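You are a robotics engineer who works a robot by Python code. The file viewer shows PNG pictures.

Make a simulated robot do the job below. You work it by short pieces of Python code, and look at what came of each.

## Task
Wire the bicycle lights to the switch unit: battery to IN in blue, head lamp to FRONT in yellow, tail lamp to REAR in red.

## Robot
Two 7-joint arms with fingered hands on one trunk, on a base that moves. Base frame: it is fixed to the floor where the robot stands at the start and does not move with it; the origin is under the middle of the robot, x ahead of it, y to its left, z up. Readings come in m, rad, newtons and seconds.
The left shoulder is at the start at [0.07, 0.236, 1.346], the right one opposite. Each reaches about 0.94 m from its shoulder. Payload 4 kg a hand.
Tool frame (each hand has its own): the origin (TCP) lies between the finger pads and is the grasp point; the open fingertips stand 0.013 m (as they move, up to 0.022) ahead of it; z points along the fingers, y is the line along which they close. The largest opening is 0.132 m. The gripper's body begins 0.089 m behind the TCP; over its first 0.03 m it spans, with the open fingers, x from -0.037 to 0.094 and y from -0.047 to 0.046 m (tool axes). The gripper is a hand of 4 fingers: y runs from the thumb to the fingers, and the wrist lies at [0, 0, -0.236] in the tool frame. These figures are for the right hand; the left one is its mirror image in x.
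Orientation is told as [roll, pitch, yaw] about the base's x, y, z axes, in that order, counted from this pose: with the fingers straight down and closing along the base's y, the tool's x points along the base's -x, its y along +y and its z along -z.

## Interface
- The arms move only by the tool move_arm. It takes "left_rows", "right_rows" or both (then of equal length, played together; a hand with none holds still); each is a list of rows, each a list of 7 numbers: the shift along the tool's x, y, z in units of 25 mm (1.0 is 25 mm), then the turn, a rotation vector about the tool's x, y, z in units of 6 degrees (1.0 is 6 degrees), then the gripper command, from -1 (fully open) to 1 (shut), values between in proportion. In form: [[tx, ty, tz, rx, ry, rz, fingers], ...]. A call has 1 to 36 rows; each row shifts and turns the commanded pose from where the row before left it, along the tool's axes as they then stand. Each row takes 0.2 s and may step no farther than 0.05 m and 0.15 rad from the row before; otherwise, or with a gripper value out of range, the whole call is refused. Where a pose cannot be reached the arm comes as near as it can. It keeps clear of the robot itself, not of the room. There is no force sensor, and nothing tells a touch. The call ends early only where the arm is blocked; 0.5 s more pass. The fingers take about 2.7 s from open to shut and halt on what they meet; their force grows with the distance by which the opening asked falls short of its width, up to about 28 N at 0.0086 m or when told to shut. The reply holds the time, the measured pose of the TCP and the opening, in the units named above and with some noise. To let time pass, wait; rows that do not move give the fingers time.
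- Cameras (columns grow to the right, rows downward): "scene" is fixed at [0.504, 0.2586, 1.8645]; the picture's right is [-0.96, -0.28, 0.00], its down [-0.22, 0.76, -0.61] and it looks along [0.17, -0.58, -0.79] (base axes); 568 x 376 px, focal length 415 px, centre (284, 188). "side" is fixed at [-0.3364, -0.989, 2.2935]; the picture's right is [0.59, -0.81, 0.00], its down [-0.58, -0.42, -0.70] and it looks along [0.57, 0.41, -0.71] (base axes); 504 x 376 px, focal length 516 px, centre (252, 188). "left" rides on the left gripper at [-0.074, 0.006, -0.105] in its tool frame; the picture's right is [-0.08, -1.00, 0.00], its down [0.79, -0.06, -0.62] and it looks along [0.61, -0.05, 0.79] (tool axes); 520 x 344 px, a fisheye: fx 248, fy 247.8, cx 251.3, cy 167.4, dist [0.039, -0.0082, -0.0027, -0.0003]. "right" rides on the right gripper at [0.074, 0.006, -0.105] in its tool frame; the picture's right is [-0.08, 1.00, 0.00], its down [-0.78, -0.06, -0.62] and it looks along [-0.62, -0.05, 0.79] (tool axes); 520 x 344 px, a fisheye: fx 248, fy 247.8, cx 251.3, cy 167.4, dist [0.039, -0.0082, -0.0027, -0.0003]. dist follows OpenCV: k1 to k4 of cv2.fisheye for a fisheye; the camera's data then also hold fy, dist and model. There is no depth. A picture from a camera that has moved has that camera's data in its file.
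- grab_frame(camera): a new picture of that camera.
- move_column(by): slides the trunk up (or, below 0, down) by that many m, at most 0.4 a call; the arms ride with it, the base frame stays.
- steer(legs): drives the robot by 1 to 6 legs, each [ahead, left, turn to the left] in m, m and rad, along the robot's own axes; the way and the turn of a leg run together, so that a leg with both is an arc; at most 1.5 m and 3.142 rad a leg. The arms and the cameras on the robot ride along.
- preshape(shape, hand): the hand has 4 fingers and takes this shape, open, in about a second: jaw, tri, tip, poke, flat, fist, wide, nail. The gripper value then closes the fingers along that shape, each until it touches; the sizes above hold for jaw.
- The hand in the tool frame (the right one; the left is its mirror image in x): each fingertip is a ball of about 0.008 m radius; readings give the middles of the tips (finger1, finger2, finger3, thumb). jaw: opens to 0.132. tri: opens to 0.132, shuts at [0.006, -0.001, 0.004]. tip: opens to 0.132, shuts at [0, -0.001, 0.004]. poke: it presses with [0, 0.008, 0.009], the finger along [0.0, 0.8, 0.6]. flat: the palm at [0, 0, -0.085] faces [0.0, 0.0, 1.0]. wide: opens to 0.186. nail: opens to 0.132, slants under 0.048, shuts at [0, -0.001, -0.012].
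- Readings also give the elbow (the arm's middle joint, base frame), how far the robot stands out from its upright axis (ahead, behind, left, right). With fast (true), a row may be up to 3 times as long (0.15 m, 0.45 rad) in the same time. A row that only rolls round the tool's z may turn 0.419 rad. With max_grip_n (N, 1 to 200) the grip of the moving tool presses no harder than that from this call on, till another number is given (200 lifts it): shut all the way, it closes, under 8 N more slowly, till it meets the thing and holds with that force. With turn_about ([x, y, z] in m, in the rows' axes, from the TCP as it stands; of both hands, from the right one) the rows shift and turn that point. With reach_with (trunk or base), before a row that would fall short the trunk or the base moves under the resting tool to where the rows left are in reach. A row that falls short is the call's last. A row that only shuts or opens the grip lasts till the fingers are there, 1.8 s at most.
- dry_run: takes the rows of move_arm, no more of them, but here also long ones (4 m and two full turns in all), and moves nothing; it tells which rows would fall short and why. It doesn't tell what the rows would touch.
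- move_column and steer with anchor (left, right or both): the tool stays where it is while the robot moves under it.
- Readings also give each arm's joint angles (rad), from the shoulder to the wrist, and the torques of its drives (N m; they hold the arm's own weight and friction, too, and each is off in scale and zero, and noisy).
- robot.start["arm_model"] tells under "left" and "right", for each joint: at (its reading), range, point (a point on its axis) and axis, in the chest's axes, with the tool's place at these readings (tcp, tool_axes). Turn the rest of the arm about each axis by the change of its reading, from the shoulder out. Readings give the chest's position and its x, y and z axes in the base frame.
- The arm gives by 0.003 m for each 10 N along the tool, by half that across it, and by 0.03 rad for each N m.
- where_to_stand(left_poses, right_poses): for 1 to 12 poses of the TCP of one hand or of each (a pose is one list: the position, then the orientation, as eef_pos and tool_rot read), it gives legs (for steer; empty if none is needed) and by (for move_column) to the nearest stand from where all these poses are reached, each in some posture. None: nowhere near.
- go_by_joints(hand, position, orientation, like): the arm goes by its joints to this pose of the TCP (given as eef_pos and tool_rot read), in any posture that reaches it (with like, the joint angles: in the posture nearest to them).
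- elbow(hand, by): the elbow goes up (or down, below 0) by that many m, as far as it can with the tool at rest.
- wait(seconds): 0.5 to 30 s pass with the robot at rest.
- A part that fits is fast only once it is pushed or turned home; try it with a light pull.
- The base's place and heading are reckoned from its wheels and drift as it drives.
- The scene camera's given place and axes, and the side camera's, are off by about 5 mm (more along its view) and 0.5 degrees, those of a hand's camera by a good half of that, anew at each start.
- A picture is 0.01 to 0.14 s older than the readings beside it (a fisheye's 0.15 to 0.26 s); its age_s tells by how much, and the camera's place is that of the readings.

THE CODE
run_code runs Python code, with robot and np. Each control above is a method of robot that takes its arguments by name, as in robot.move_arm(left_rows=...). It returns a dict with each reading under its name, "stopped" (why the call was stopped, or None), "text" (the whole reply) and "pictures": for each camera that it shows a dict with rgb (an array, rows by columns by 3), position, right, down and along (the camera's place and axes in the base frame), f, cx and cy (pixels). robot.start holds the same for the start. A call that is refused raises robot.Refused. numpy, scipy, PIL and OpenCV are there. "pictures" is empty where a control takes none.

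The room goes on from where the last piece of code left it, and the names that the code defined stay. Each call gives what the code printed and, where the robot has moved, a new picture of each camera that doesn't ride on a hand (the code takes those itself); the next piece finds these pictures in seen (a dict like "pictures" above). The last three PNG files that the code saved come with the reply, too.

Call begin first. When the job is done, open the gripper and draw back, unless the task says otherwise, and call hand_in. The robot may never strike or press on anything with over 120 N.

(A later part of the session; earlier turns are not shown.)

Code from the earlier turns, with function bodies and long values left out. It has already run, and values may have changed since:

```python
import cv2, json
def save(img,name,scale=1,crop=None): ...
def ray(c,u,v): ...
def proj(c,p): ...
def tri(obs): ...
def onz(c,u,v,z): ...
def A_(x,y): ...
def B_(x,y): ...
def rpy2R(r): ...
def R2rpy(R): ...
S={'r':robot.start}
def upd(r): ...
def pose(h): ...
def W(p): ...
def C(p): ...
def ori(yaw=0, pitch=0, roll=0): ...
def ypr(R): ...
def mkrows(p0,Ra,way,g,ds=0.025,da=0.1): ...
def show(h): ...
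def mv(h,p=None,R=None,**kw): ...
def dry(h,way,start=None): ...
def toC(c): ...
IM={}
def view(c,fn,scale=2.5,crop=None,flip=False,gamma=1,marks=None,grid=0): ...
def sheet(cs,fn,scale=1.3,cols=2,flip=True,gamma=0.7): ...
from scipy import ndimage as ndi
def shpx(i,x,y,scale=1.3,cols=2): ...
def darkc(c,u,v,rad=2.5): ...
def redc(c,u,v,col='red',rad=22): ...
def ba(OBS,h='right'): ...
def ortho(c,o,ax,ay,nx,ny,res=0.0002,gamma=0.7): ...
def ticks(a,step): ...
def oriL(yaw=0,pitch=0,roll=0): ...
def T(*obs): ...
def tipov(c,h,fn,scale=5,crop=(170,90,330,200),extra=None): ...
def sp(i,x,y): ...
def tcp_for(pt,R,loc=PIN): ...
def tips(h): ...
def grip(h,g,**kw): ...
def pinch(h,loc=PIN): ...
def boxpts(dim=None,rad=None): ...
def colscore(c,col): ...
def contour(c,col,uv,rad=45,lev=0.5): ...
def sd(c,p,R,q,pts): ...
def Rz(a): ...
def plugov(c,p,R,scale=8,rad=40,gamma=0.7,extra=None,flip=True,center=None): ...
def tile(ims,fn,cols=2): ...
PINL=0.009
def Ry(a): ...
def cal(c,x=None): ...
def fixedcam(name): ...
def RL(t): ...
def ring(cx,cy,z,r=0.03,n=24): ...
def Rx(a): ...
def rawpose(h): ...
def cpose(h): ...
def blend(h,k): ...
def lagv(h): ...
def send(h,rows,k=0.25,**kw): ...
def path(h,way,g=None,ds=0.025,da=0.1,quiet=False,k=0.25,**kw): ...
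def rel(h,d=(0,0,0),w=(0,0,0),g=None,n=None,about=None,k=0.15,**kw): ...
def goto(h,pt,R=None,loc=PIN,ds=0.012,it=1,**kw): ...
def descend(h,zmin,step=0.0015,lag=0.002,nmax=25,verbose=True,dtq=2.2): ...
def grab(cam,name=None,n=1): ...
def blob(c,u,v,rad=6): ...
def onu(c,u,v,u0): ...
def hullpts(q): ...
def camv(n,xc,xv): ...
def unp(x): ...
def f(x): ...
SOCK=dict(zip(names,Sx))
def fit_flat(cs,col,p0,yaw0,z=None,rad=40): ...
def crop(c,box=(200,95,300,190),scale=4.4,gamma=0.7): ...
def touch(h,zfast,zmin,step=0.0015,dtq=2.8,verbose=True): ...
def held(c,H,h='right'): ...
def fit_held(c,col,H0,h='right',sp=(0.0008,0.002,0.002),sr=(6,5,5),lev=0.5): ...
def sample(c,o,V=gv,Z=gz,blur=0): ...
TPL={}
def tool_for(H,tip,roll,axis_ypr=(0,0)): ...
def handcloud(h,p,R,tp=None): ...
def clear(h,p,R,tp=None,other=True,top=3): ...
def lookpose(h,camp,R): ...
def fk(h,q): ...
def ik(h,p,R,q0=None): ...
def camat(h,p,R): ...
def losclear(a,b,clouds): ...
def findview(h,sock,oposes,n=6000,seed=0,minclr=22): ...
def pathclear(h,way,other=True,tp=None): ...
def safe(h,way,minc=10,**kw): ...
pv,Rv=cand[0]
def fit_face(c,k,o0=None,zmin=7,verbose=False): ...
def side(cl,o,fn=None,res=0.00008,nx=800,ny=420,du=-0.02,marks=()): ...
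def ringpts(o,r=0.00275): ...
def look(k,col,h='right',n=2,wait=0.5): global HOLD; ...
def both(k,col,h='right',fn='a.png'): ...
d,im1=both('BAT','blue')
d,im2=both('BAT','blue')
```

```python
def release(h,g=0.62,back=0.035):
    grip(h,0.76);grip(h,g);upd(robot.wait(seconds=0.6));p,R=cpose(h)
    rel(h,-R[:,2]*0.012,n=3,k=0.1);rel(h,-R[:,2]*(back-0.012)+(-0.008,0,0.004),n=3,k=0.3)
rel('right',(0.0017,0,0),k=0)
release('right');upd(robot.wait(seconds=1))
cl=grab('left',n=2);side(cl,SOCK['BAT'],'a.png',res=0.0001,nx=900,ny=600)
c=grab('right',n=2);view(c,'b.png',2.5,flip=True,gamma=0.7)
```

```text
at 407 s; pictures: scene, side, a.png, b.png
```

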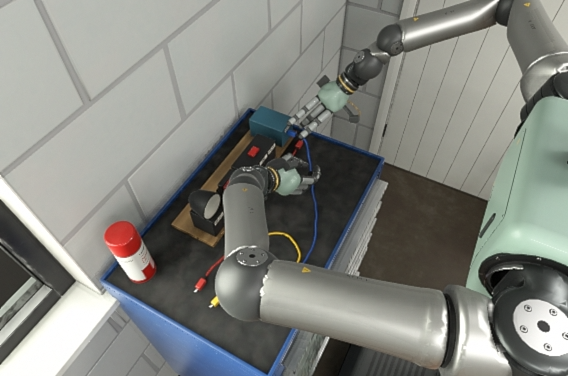

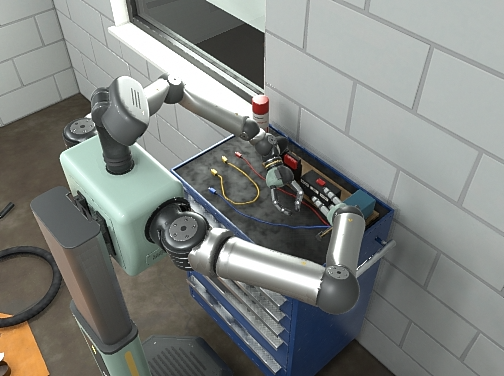

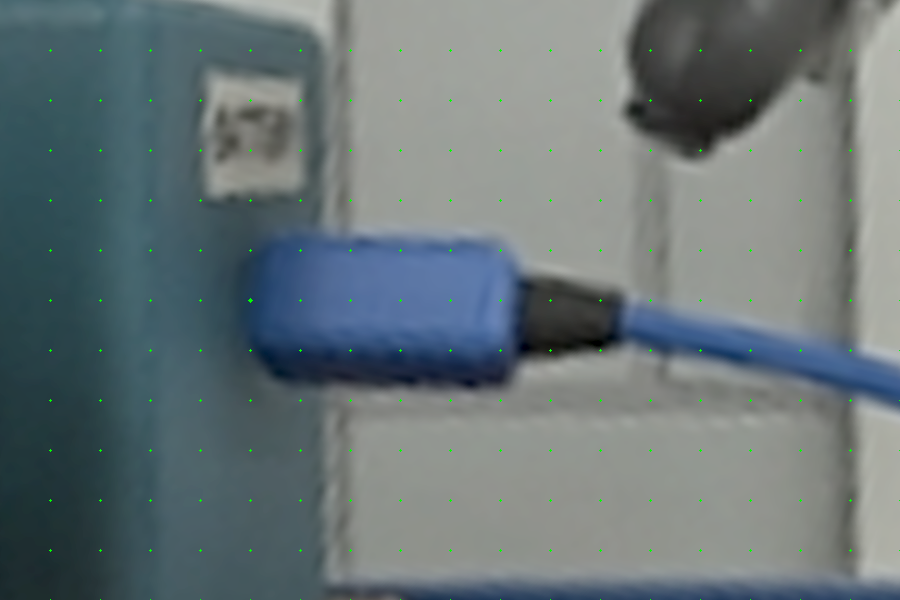

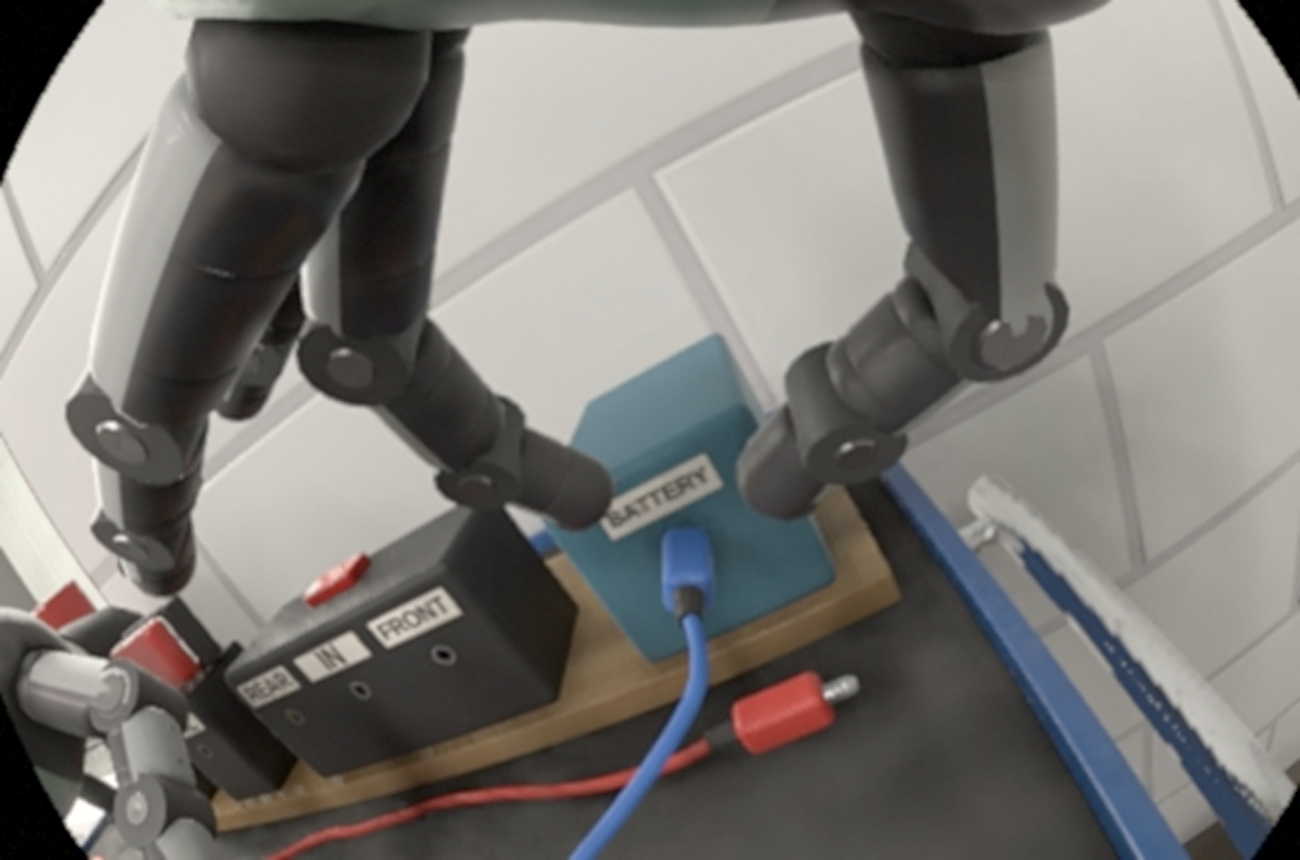

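```python
LREST=((0.70,0.30,1.2),oriL(-45,25))
safe('left',[(pv+(-0.01,0.10,0.05),Rv),((0.70,0.1,1.17),oriL(-70,45)),LREST],minc=15)
cs=cal(grab('scene'));pb=onz(cs,*redc(cs,288,295,'blue'),0.967);print(pb)
Rq=ori(88,30,1.5)
safe('right',[((0.72,-0.38,1.12),ori(10,30,10)),((0.65,-0.1,1.08),ori(70,30)),(tcp_for(pb+(0,-0.01,0.04),Rq),Rq)],minc=12)
upd(robot.wait(seconds=0.6));blend('right',0.4);c=grab('right','c0',n=2);view(c,'a.png',2.5,flip=True,gamma=0.7)
print(fit_flat([c],'blue',pb,90,z=0.968))
```

```text
{'headlamp': 34.0, 'taillens': 39.1, 'table': 40.1, 'hand': 44.0} every row is in reach
left p [0.7002 0.3007 1.1995] ypr [135. -25.   0.] gap 0.01 q [2.358, 1.367, -2.053, 1.709, -1.435, 0.375, -0.393] elb [0.328 0.425 1.406]
   err mm [ 0.2  0.7 -0.5] lag [ 0.6  2.  -1.3]
[0.6118 0.0122 0.967 ]
{'table': 35.3, 'bat': 37.2, 'board': 68.0, 'switch': 72.0} every row is in reach
right p [0.6114 0.0005 1.0106] ypr [87.9 30.   1.5] gap 0.0267 q [1.7, 0.211, -1.93, 1.868, -0.693, -0.009, 0.106] elb [ 0.595 -0.424  1.38 ]
   err mm [0.4 0.3 0.1] lag [1.3 1.  0.2]
(array([0.6104, 0.0138, 0.968 ]), np.float64(95.11035679660847), np.float64(0.17348252518840468))
at 419 s; pictures: scene, side, a.png
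```

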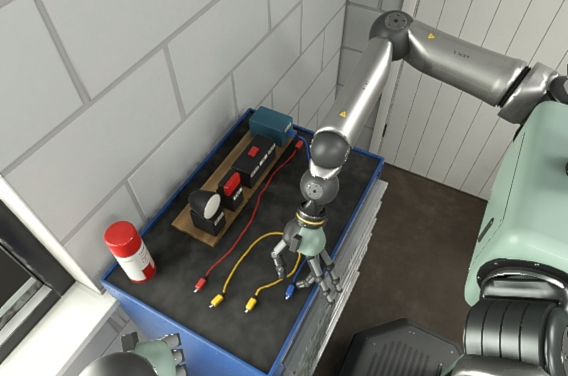

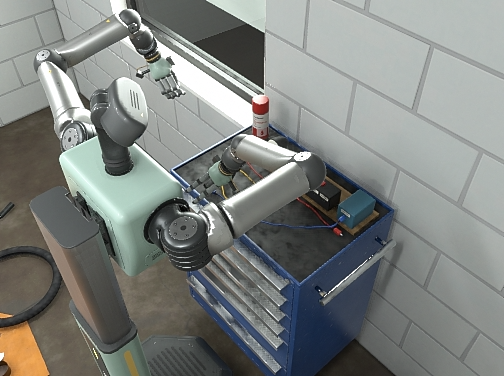

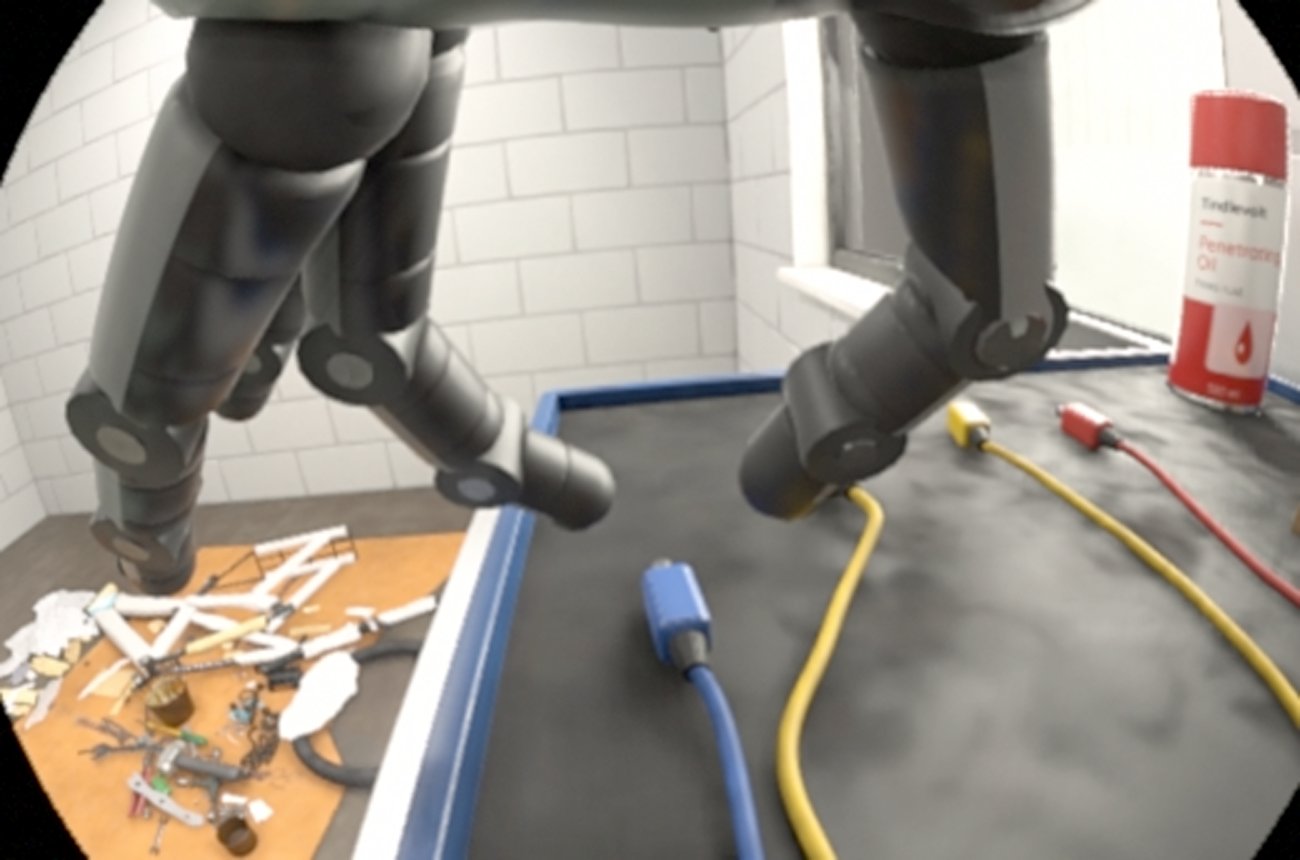

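```python
def approach(h,col,p,y,pitch=30,roll=1.0,back=0.003,zf=0.977,zmin=0.962,g=0.66):
    mk=ori if h=='right' else oriL;sg=1 if h=='right' else -1
    grip(h,g)
    for hz in(0.024,0.017):
        R=mk(y,pitch,sg*roll);goto(h,p+Rz(y)@(-back,0,0)+(0,0,hz),R);upd(robot.wait(seconds=0.5));blend(h,0.3)
        c=grab(h,n=2);pa,ya,e=fit_flat([c],col,p,y,z=p[2]);pb,yb,e2=fit_flat([c],col,pa,ya)
        print('fit',pa,round(ya,1),pb,round(yb,1),round(e2,2));p=(pa+pb)/2;y=(ya+yb)/2
    R=mk(y,pitch,sg*roll);goto(h,np.r_[(p+Rz(y)@(-back,0,0))[:2],pinch(h)[2]-0.003],R)
    touch(h,zf,zmin)
    upd(robot.wait(seconds=0.5));c=grab(h,n=2);p,y,e=fit_flat([c],col,p,y)
    print('plug-pinch in plug axes mm',(Rz(y).T@(p-pinch(h))*1000).round(1),'yaw',round(y,1),ypr(cpose(h)[1]).round(1),'lag',lagv(h).round(1))
    pp,RR=cpose(h);return c,(RR.T@(p-pp),RR.T@Rz(y))
c,HOLD0=approach('right','blue',np.array([0.6104,0.0138,0.968]),95)
tipov(c,'right','a.png',4,(100,70,400,230))
```

```text
fit [0.6106 0.0142 0.968 ] 94.6 [0.6107 0.0139 0.9681] 95.8 0.24
fit [0.6121 0.0139 0.9681] 95.0 [0.612  0.0145 0.9678] 95.1 0.19
z 0.9754 lag 0.2 dq -0.4 | z 0.9739 lag -0.6 dq -0.3 | z 0.9724 lag -0.4 dq 0.3 | z 0.9709 lag 1.1 dq -0.6 | z 0.9694 lag 2.9 dq -3.4
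plug-pinch in plug axes mm [ 5.9  0.7 -6.4] yaw 94.6 [95.1 30.1  1. ] lag [-0.5 -0.1  2.9]
at 426 s; pictures: scene, side, a.png
```

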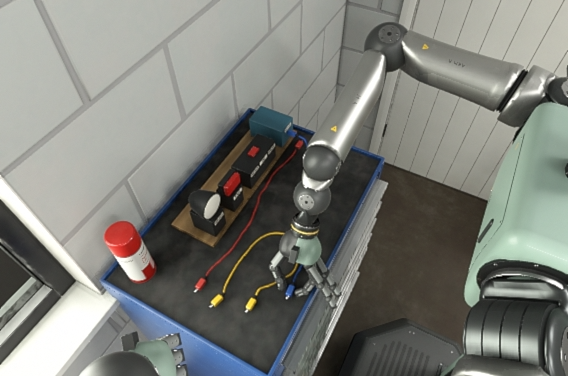

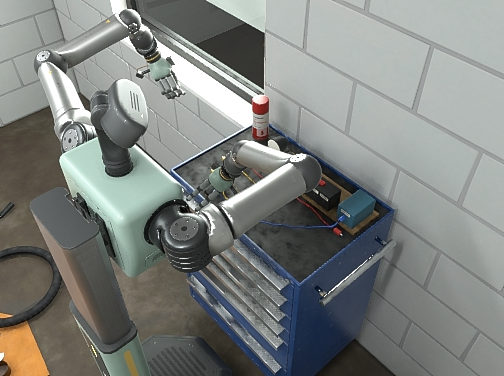

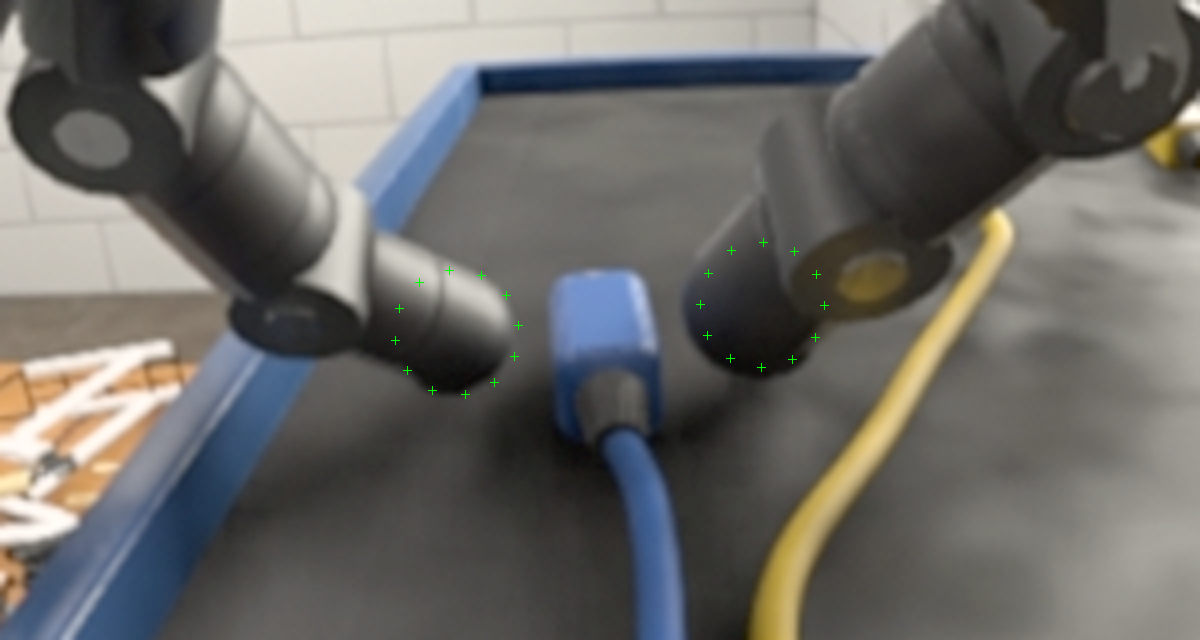

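```python
def take(h,col,c,H0,lift=0.035):
    grip(h,0.8);grip(h,1);upd(robot.wait(seconds=1));c1=grab(h,n=2)
    rel(h,(0,0,lift),n=7,k=0.3);upd(robot.wait(seconds=0.5));print(S['r'][h+'_finger_gap'],S['r'][h+'_fingertips'],lagv(h))
    c2=grab(h,n=3);H,x,e=fit_held(c2,col,H0,h,sr=(6,1.5,5));print('shift in the grip',x.round(2),round(e,2))
    tile([plugov(c,*held(c,H0,h),scale=6,rad=36),plugov(c1,*held(c1,H,h),scale=6,rad=36),plugov(c2,*held(c2,H,h),scale=6,rad=36)],'a.png',3)
    return H,c2
rel('right',(-0.0003,0,-0.0005),k=0)
HOLD,c2=take('right','blue',c,HOLD0);IM['c1']=c2;print(HOLD[0]*1000)
```

```text
0.014 [[0.0227, 0.0773, 0.0035], [-0.0001, 0.0114, 0.0025], [-0.0232, 0.083, 0.0026], [0.0, -0.0133, 0.0022]] [-0.4166 -0.7644 -0.7085]
shift in the grip [-1.56 -0.88  1.23 -1.47 -2.45 -1.5 ] 0.32
[-1.1964 -1.1419 10.6803]
at 432 s; pictures: scene, side, a.png
```

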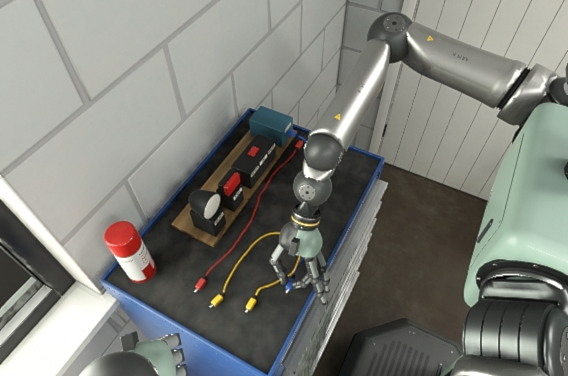

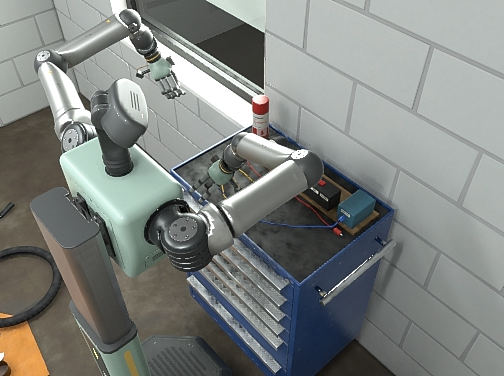

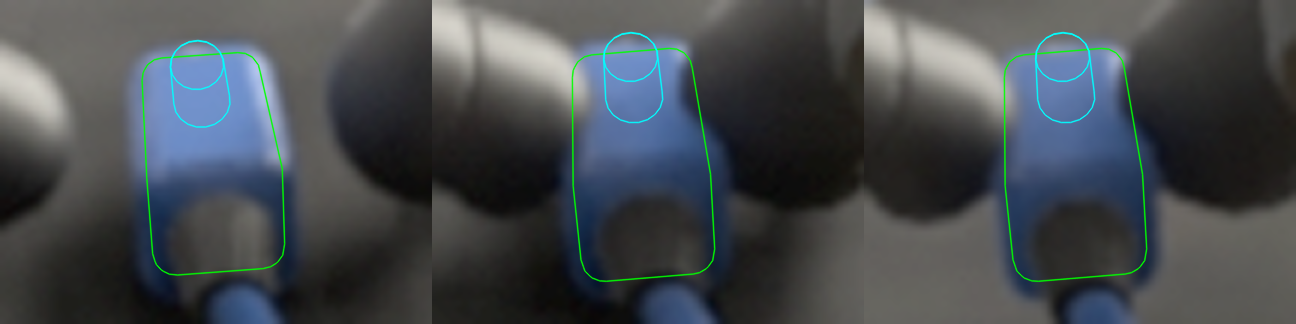

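```python
def plan_ins(h,k,roll):
    ops=[tool_for(HOLD,SOCK[k]+(s,0,0),roll) for s in(-0.03,-0.005,PINL-0.003)]
    print('seated clearance',clear(h,*ops[2],other=False,top=4),ypr(ops[2][1]));return ops
ops=plan_ins('right','IN',27)
safe('right',[((0.63,-0.10,1.04),ori(70,30)),((0.70,-0.23,1.04),ori(20,30,10)),(ops[0][0]+(-0.02,0,0.005),ops[0][1]),ops[0]],minc=10,ds=0.012)
off=SOCK['IN']-SOCK['BAT'];pv2=pv+off
safe('left',[((0.70,0.12,1.17),oriL(-70,45)),(pv2+(-0.01,0.08,0.05),Rv),(pv2,Rv)],minc=15,ds=0.02)
print([clear('left',pv2,Rv,other=o) for o in ops])
d,im=both('IN','blue');tile(im,'a.png')
```

```text
seated clearance {'switch': 9.8, 'taillens': 26.9, 'button': 27.8, 'board': 28.7} [-12.3711  24.9302  32.7512]
{'table': 32.0, 'switch': 37.4, 'taillens': 42.1, 'board': 49.6} every row is in reach
right p [ 0.7782 -0.2671  1.0199] ypr [-12.4  24.9  32.8] gap 0.0124 q [1.67, 0.915, -1.972, 1.974, -0.553, -0.222, 1.019] elb [ 0.487 -0.639  1.356]
   err mm [0.1 0.2 0.9] lag [0.3 0.6 2.6]
{'hand': 30.0, 'headlamp': 32.1, 'table': 36.8, 'head': 46.3} every row is in reach
left p [ 0.7111 -0.1385  1.0335] ypr [ 36.8 -53.  -30.5] gap 0.01 q [1.623, 0.614, -2.105, 1.539, -0.257, 0.796, -0.922] elb [0.55  0.271 1.343]
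   err mm [ 0.5 -0.6 -1. ] lag [ 1.4 -1.9 -3. ]
[{'hand': 30.3, 'headlamp': 32.1, 'table': 36.8}, {'headlamp': 32.1, 'table': 36.8, 'hand': 39.3}, {'headlamp': 32.1, 'table': 36.8, 'hand': 44.5}]
tip-socket mm [-30.71   0.22   2.6 ] socket off [ 0.8 -0.  -1.7] lag [ 0.5 -0.9  3.1] tq [24.76, -0.85, 11.18, 0.64]
at 444 s; pictures: scene, side, a.png
```

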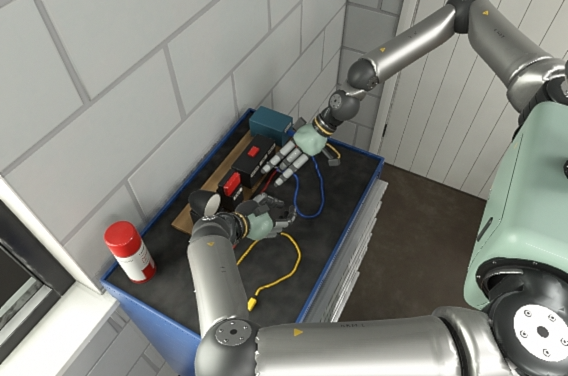

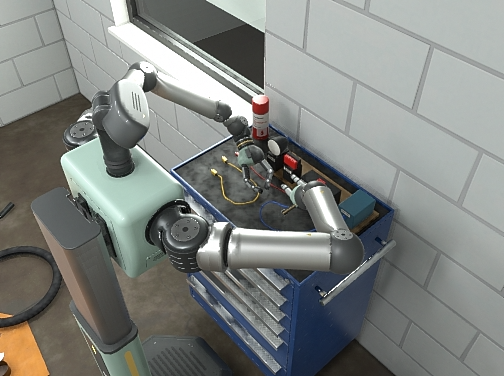

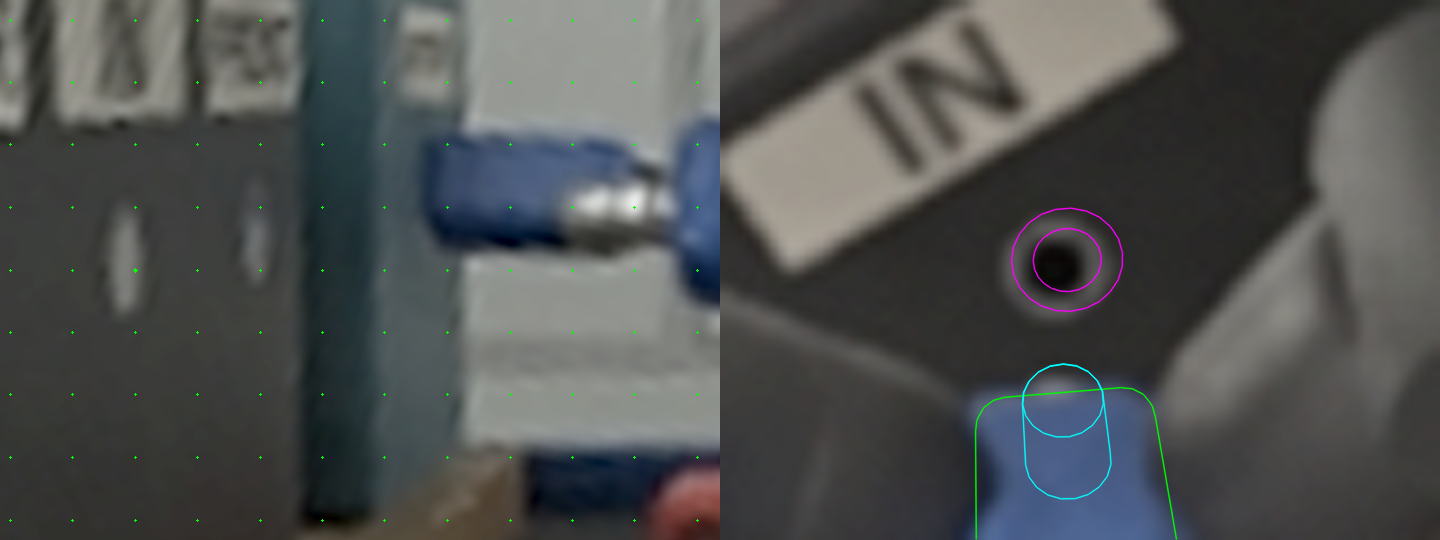

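```python
def ringfit(c,o):
    c=cal(c);V,Z=np.meshgrid(np.arange(-6,6.01,.25),np.arange(-6,6.01,.25));r=np.hypot(V,Z)
    K=np.exp(-((r-3.75)/0.7)**2)*(r<6);K=K-(r<6)*K[r<6].mean()
    g=ndi.spline_filter(c['rgb'].astype(float).mean(2));best=(-1e9,)
    for dv in np.arange(-2,2.01,.1):
        for dz in np.arange(-2,2.01,.1):
            uv=proj(c,o+np.stack([0*V,V+dv,Z+dz],-1)/1000);I=ndi.map_coordinates(g,[uv[...,1],uv[...,0]],order=3,prefilter=False)
            s=(I*K).sum()
            if s>best[0]:best=(s,dv,dz)
    return o+np.array([0,best[1],best[2]])/1000
def retemplate(k,h='right'):
    c=grab(h,n=3);o=fit_face(c,k);o2=ringfit(c,o);print('ring shift',((o2-o)*1000).round(2),o2)
    TPL[k]=sample(cal(c),o2);SOCK[k]=o2
    return np.repeat(cv2.resize(np.clip(255*(np.clip(TPL[k],0,255)/255)**.7,0,255).astype(np.uint8),None,fx=3,fy=3)[...,None],3,2)
t=retemplate('IN');tile([t],'b.png',1)
c,o,d=look('IN','blue',wait=0)
rel('right',(0.022,-d[1],-0.0034),n=4)
d,im=both('IN','blue');tile(im,'a.png')
```

```text
ring shift [ 0.   1.2 -0.2] [ 0.836  -0.2625  1.0089]
tip-socket mm [-30.72  -0.98   2.8 ] socket off [ 0. -0. -0.] lag [ 0.5 -0.9  3.1] tq [24.76, -0.85, 11.18, 0.64]
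tip-socket mm [-9.36  0.85 -1.92] socket off [ 0.7 -0.9  1.5] lag [ 0.1 -0.1  0.9] tq [26.27, -0.31, 11.5, 0.57]
at 446 s; pictures: scene, side, b.png, a.png
```

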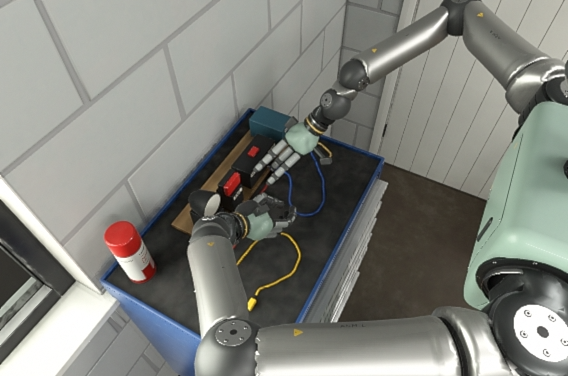

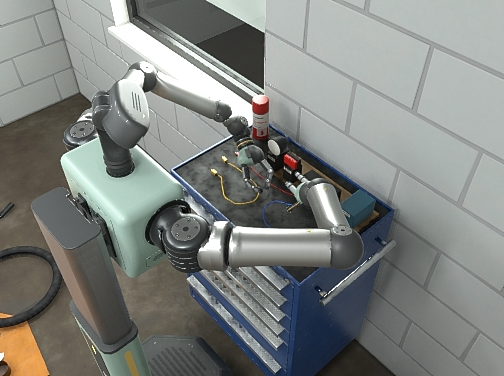

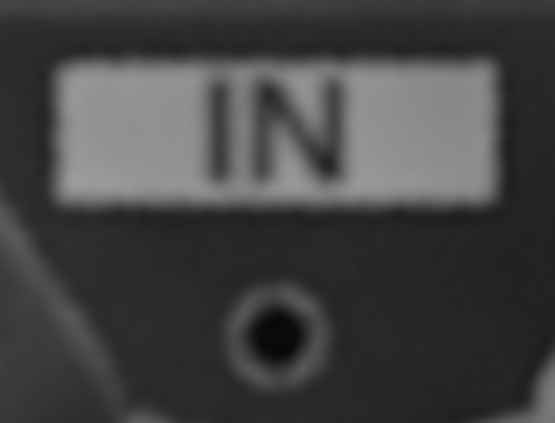

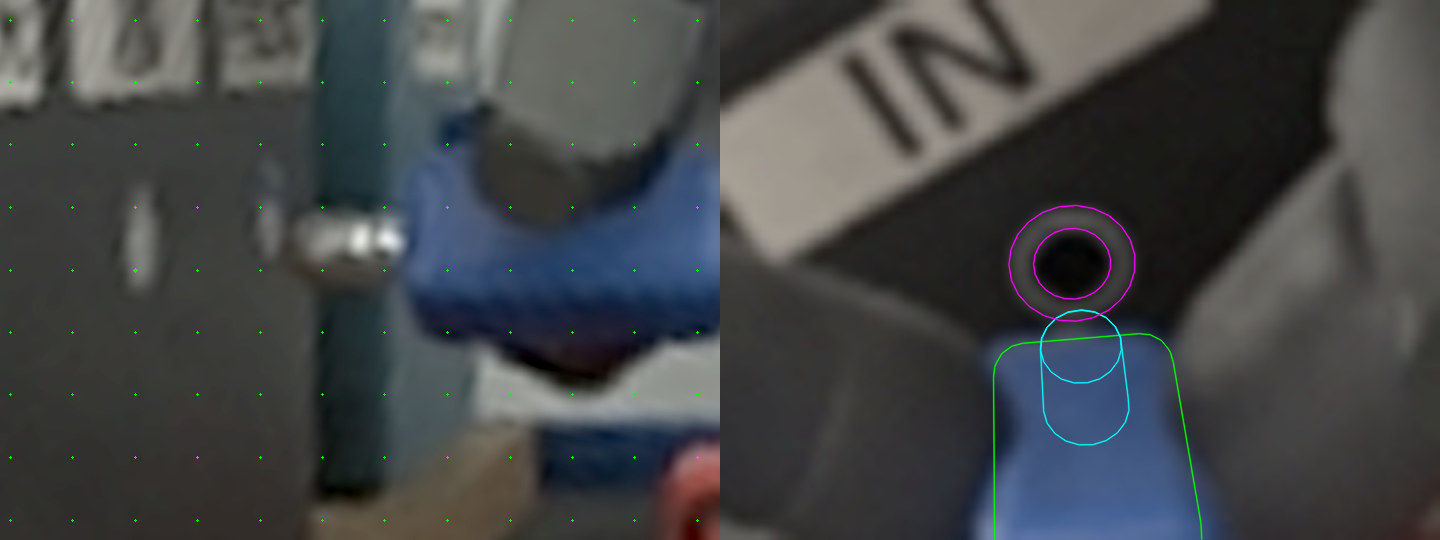

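```python
rel('right',(0.0085,-0.0009,0.0007),n=3,k=0.3)
d,im=both('IN','blue');tile(im,'a.png')
```

```text
tip-socket mm [-3.79 -0.81 -1.24] socket off [ 3.1 -0.4  1.3] lag [-1.3 -0.9 -0.6] tq [26.66, -0.07, 11.6, 0.37]
at 448 s; pictures: scene, side, a.png
```

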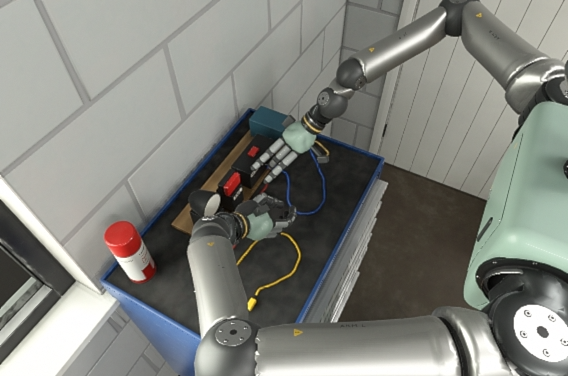

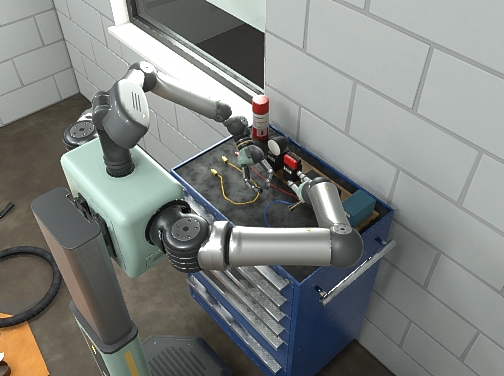

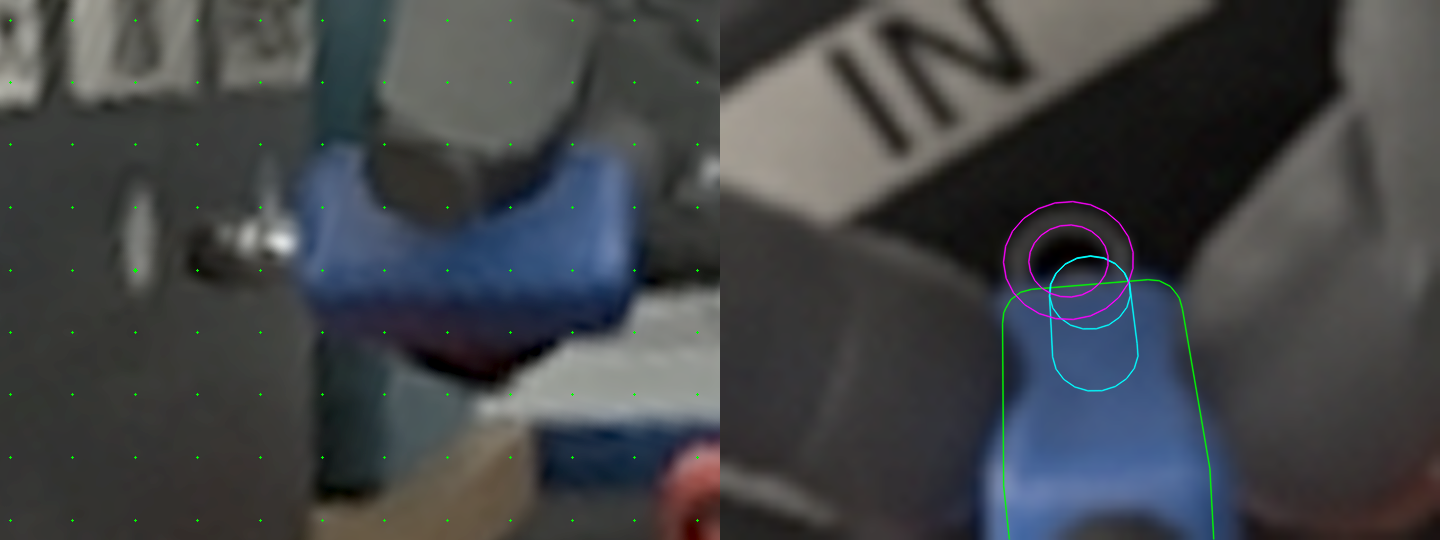

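```python
rel('right',(0.0025,0.0003,0.0008),n=2,k=0);d,im1=both('IN','blue')
rel('right',(0.004,0,0),n=2,k=0);d,im2=both('IN','blue');tile(im1+im2,'a.png')
```

```text
tip-socket mm [-2.07 -0.7  -1.18] socket off [ 3.9 -0.2  2. ] lag [-1.2  0.6 -1.8] tq [26.72, -0.57, 11.52, 0.0]
tip-socket mm [ 2.24 -0.66 -0.41] socket off [ 3.6 -0.2  1.3] lag [-1.   1.3 -0.1] tq [27.83, -1.17, 12.72, -0.39]
at 450 s; pictures: scene, side, a.png
```

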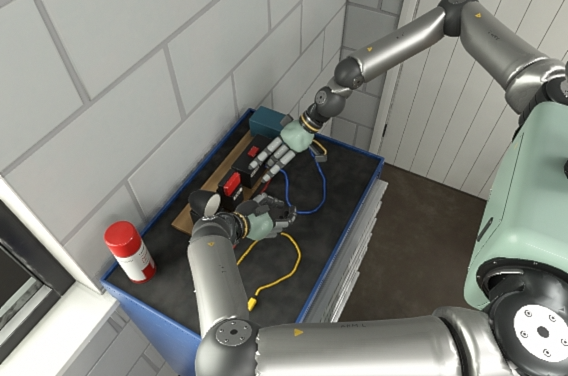

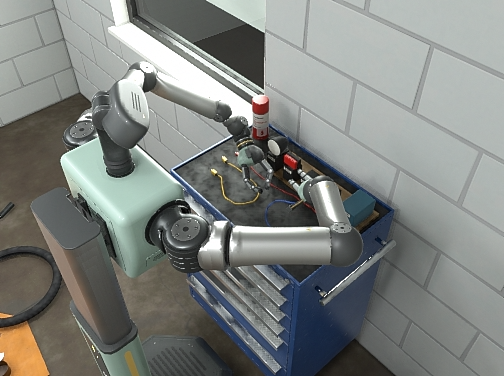

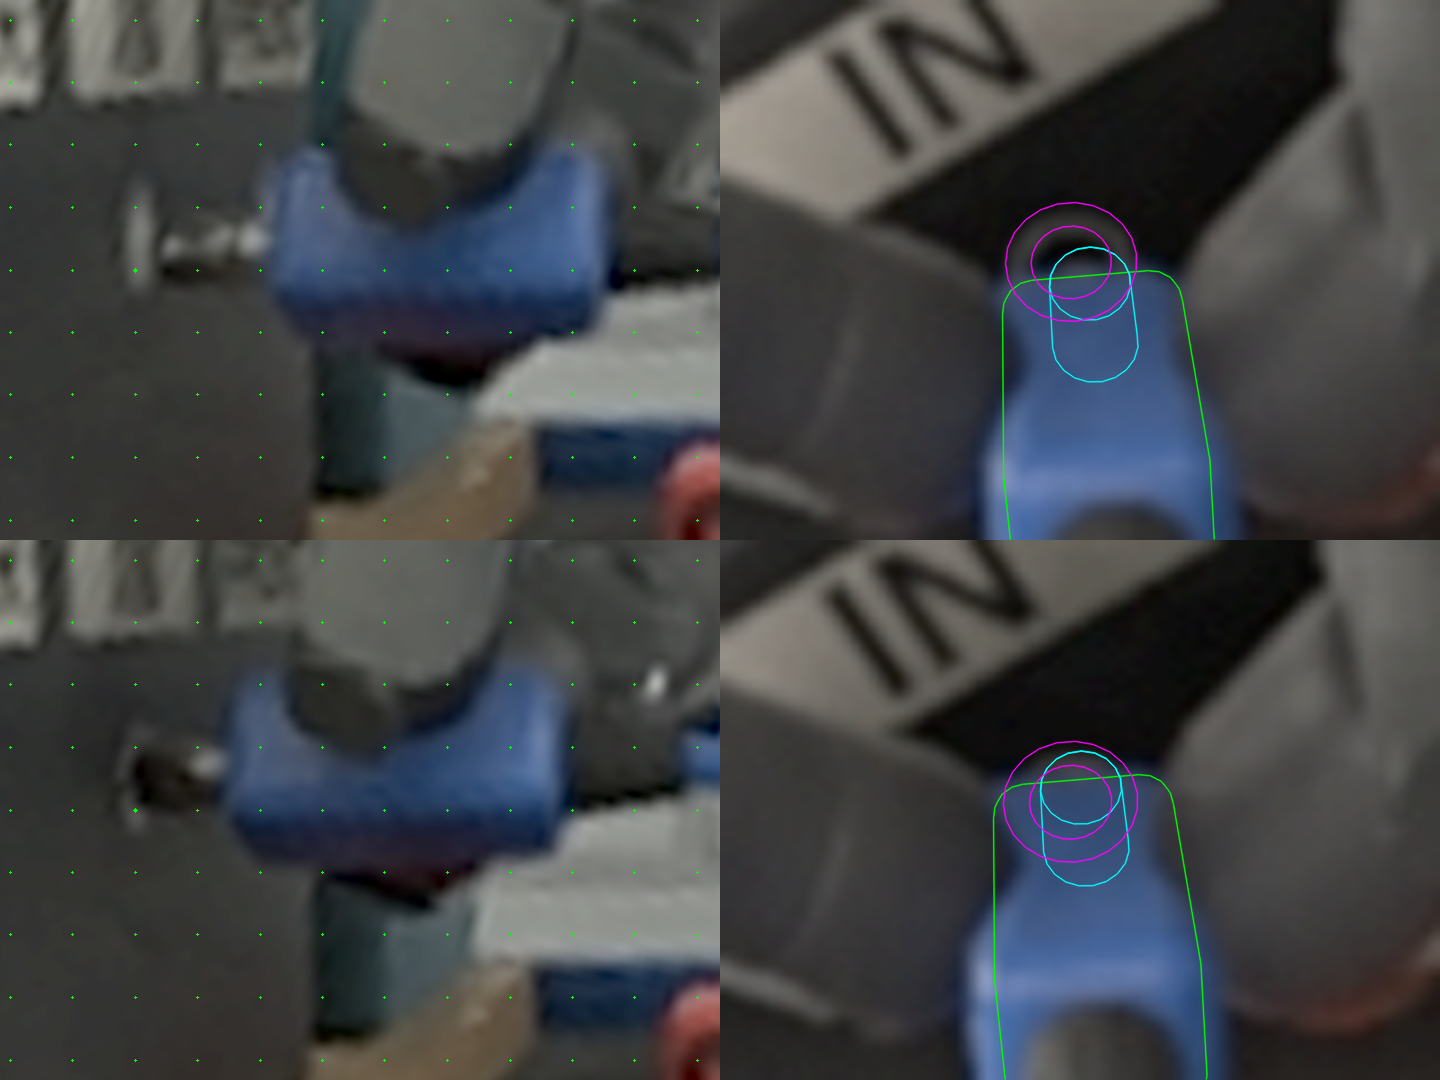

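```python
ims=[]
for st in[(0.003,0,-0.0005),(0.003,0,-0.0005),(0.0025,0,0)]:
    rel('right',st,n=2,k=0);d,im=both('IN','blue');ims+=im
tile([cv2.resize(a,None,fx=0.7,fy=0.7) for a in ims],'a.png')
```

```text
tip-socket mm [ 4.34 -0.93 -0.23] socket off [4.5 0.  0.6] lag [-2.7 -0.   0.4] tq [28.96, -0.64, 13.03, -1.3]
tip-socket mm [ 6.09 -0.69 -0.87] socket off [ 5.8 -0.2  0.7] lag [-2.5  0.1  1. ] tq [29.63, -0.65, 13.14, -2.06]
tip-socket mm [ 7.57 -0.12 -1.12] socket off [ 6.8 -0.8  1. ] lag [-4.4  0.4  0.9] tq [31.2, -1.0, 14.39, -2.84]
at 454 s; pictures: scene, side, a.png
```

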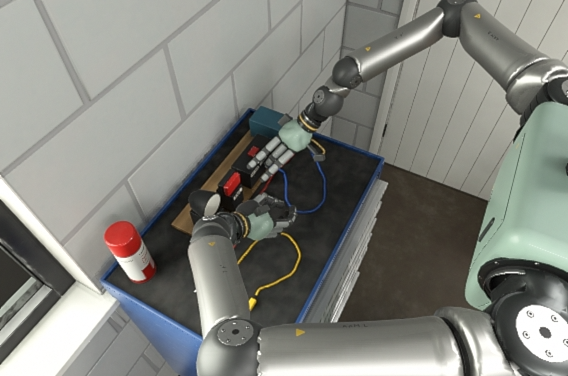

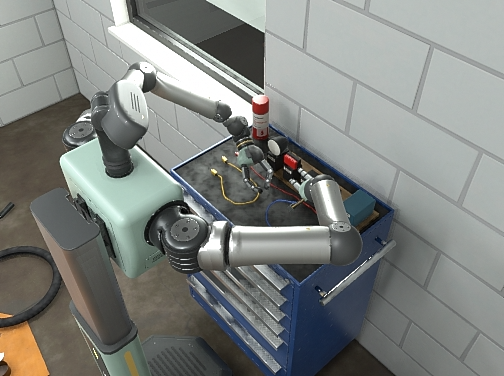

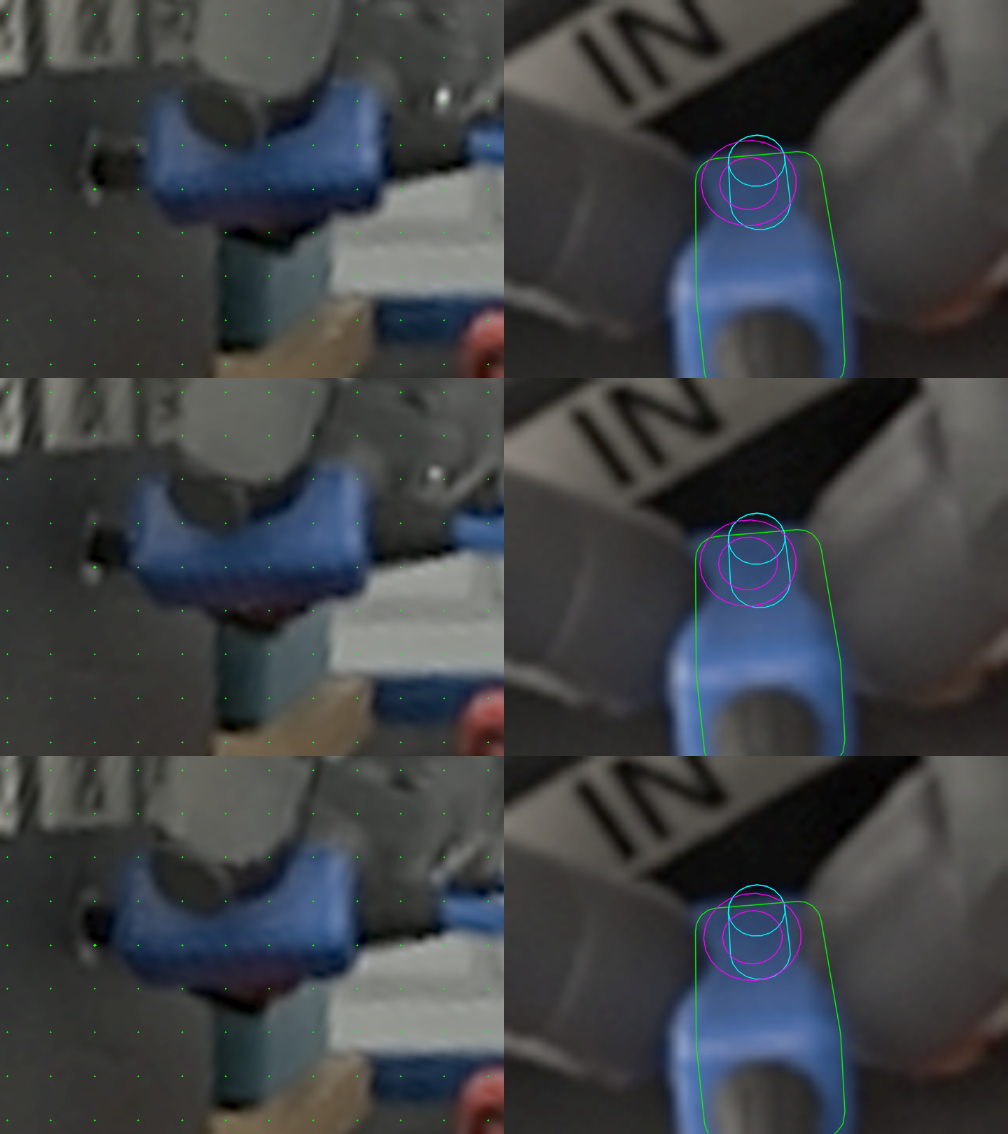

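```python
ims=[]
for st in[(0.003,0,0),(0.002,0,0)]:
    rel('right',st,n=2,k=0);d,im=both('IN','blue');ims+=im
tile([cv2.resize(a,None,fx=0.7,fy=0.7) for a in ims],'a.png')
```

```text
tip-socket mm [ 9.77 -8.05  6.25] socket off [ 7.6  7.1 -6.4] lag [-4.1  0.9 -0.6] tq [30.74, -0.29, 14.23, -2.38]
tip-socket mm [10.37 -7.46  6.23] socket off [ 9.   6.6 -6.4] lag [-5.9  0.9 -0.6] tq [31.86, -0.06, 14.4, -3.9]
at 457 s; pictures: scene, side, a.png
```

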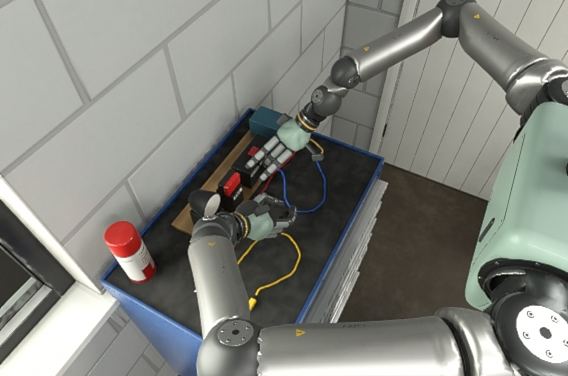

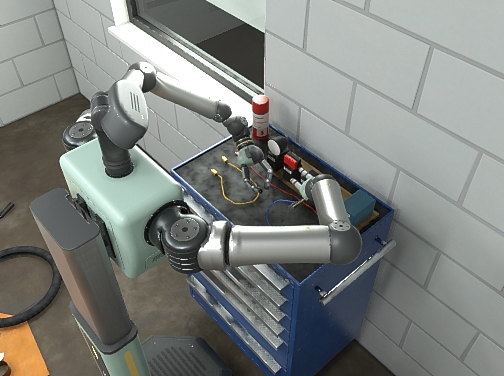

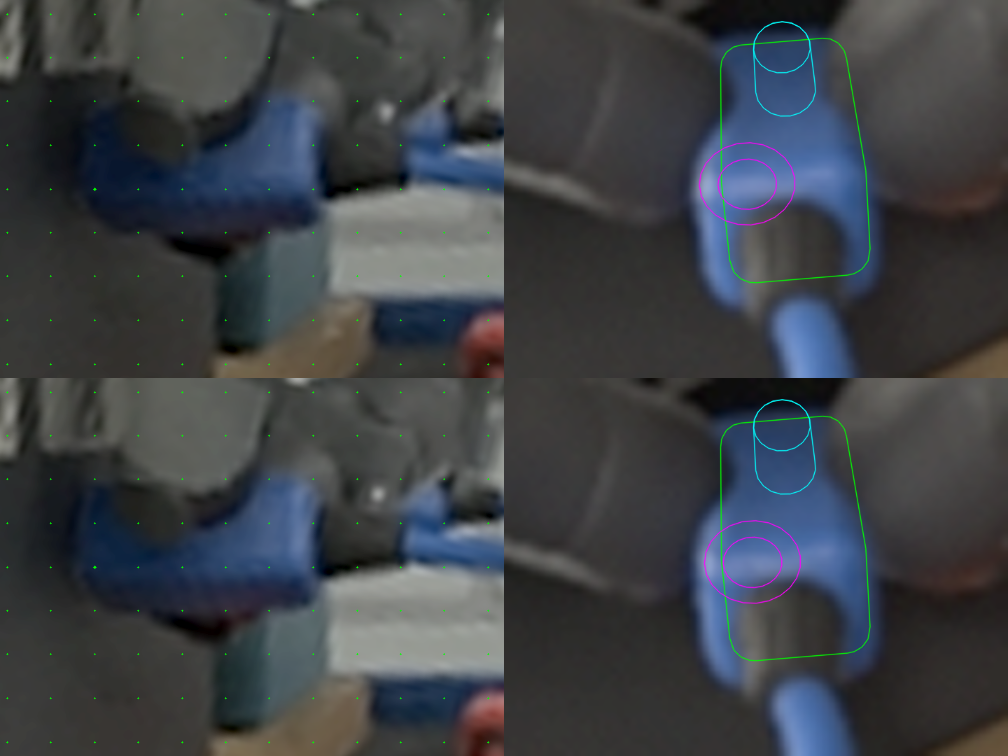

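```python
def finish(h,k,back,pull=0.002):
    o='left' if h=='right' else 'right'
    rel(h,(-back,0,0),n=4,k=0);upd(robot.wait(seconds=0.5));print('neutral',lagv(h).round(1),S['r'][h+'_joint torques'][:4])
    rel(h,(-pull,0,0),n=2,k=0);upd(robot.wait(seconds=0.5));print('pull',lagv(h).round(1),S['r'][h+'_joint torques'][:4])
    a=side(grab(o,n=2),SOCK[k],res=0.0001,nx=640,ny=450)
    rel(h,(pull,0,0),k=0);release(h);upd(robot.wait(seconds=1))
    b=side(grab(o,n=2),SOCK[k],res=0.0001,nx=640,ny=450);tile([a,b],'a.png')
    c=grab(h,n=2);view(c,'b.png',2.5,flip=True,gamma=0.7)
finish('right','IN',0.007)
```

```text
neutral [-0.9  1.1  1.6] [26.23, -0.18, 11.17, 0.15]
pull [1.5 0.3 0.9] [24.86, -0.19, 9.93, 1.0]
at 466 s; pictures: scene, side, a.png, b.png
```

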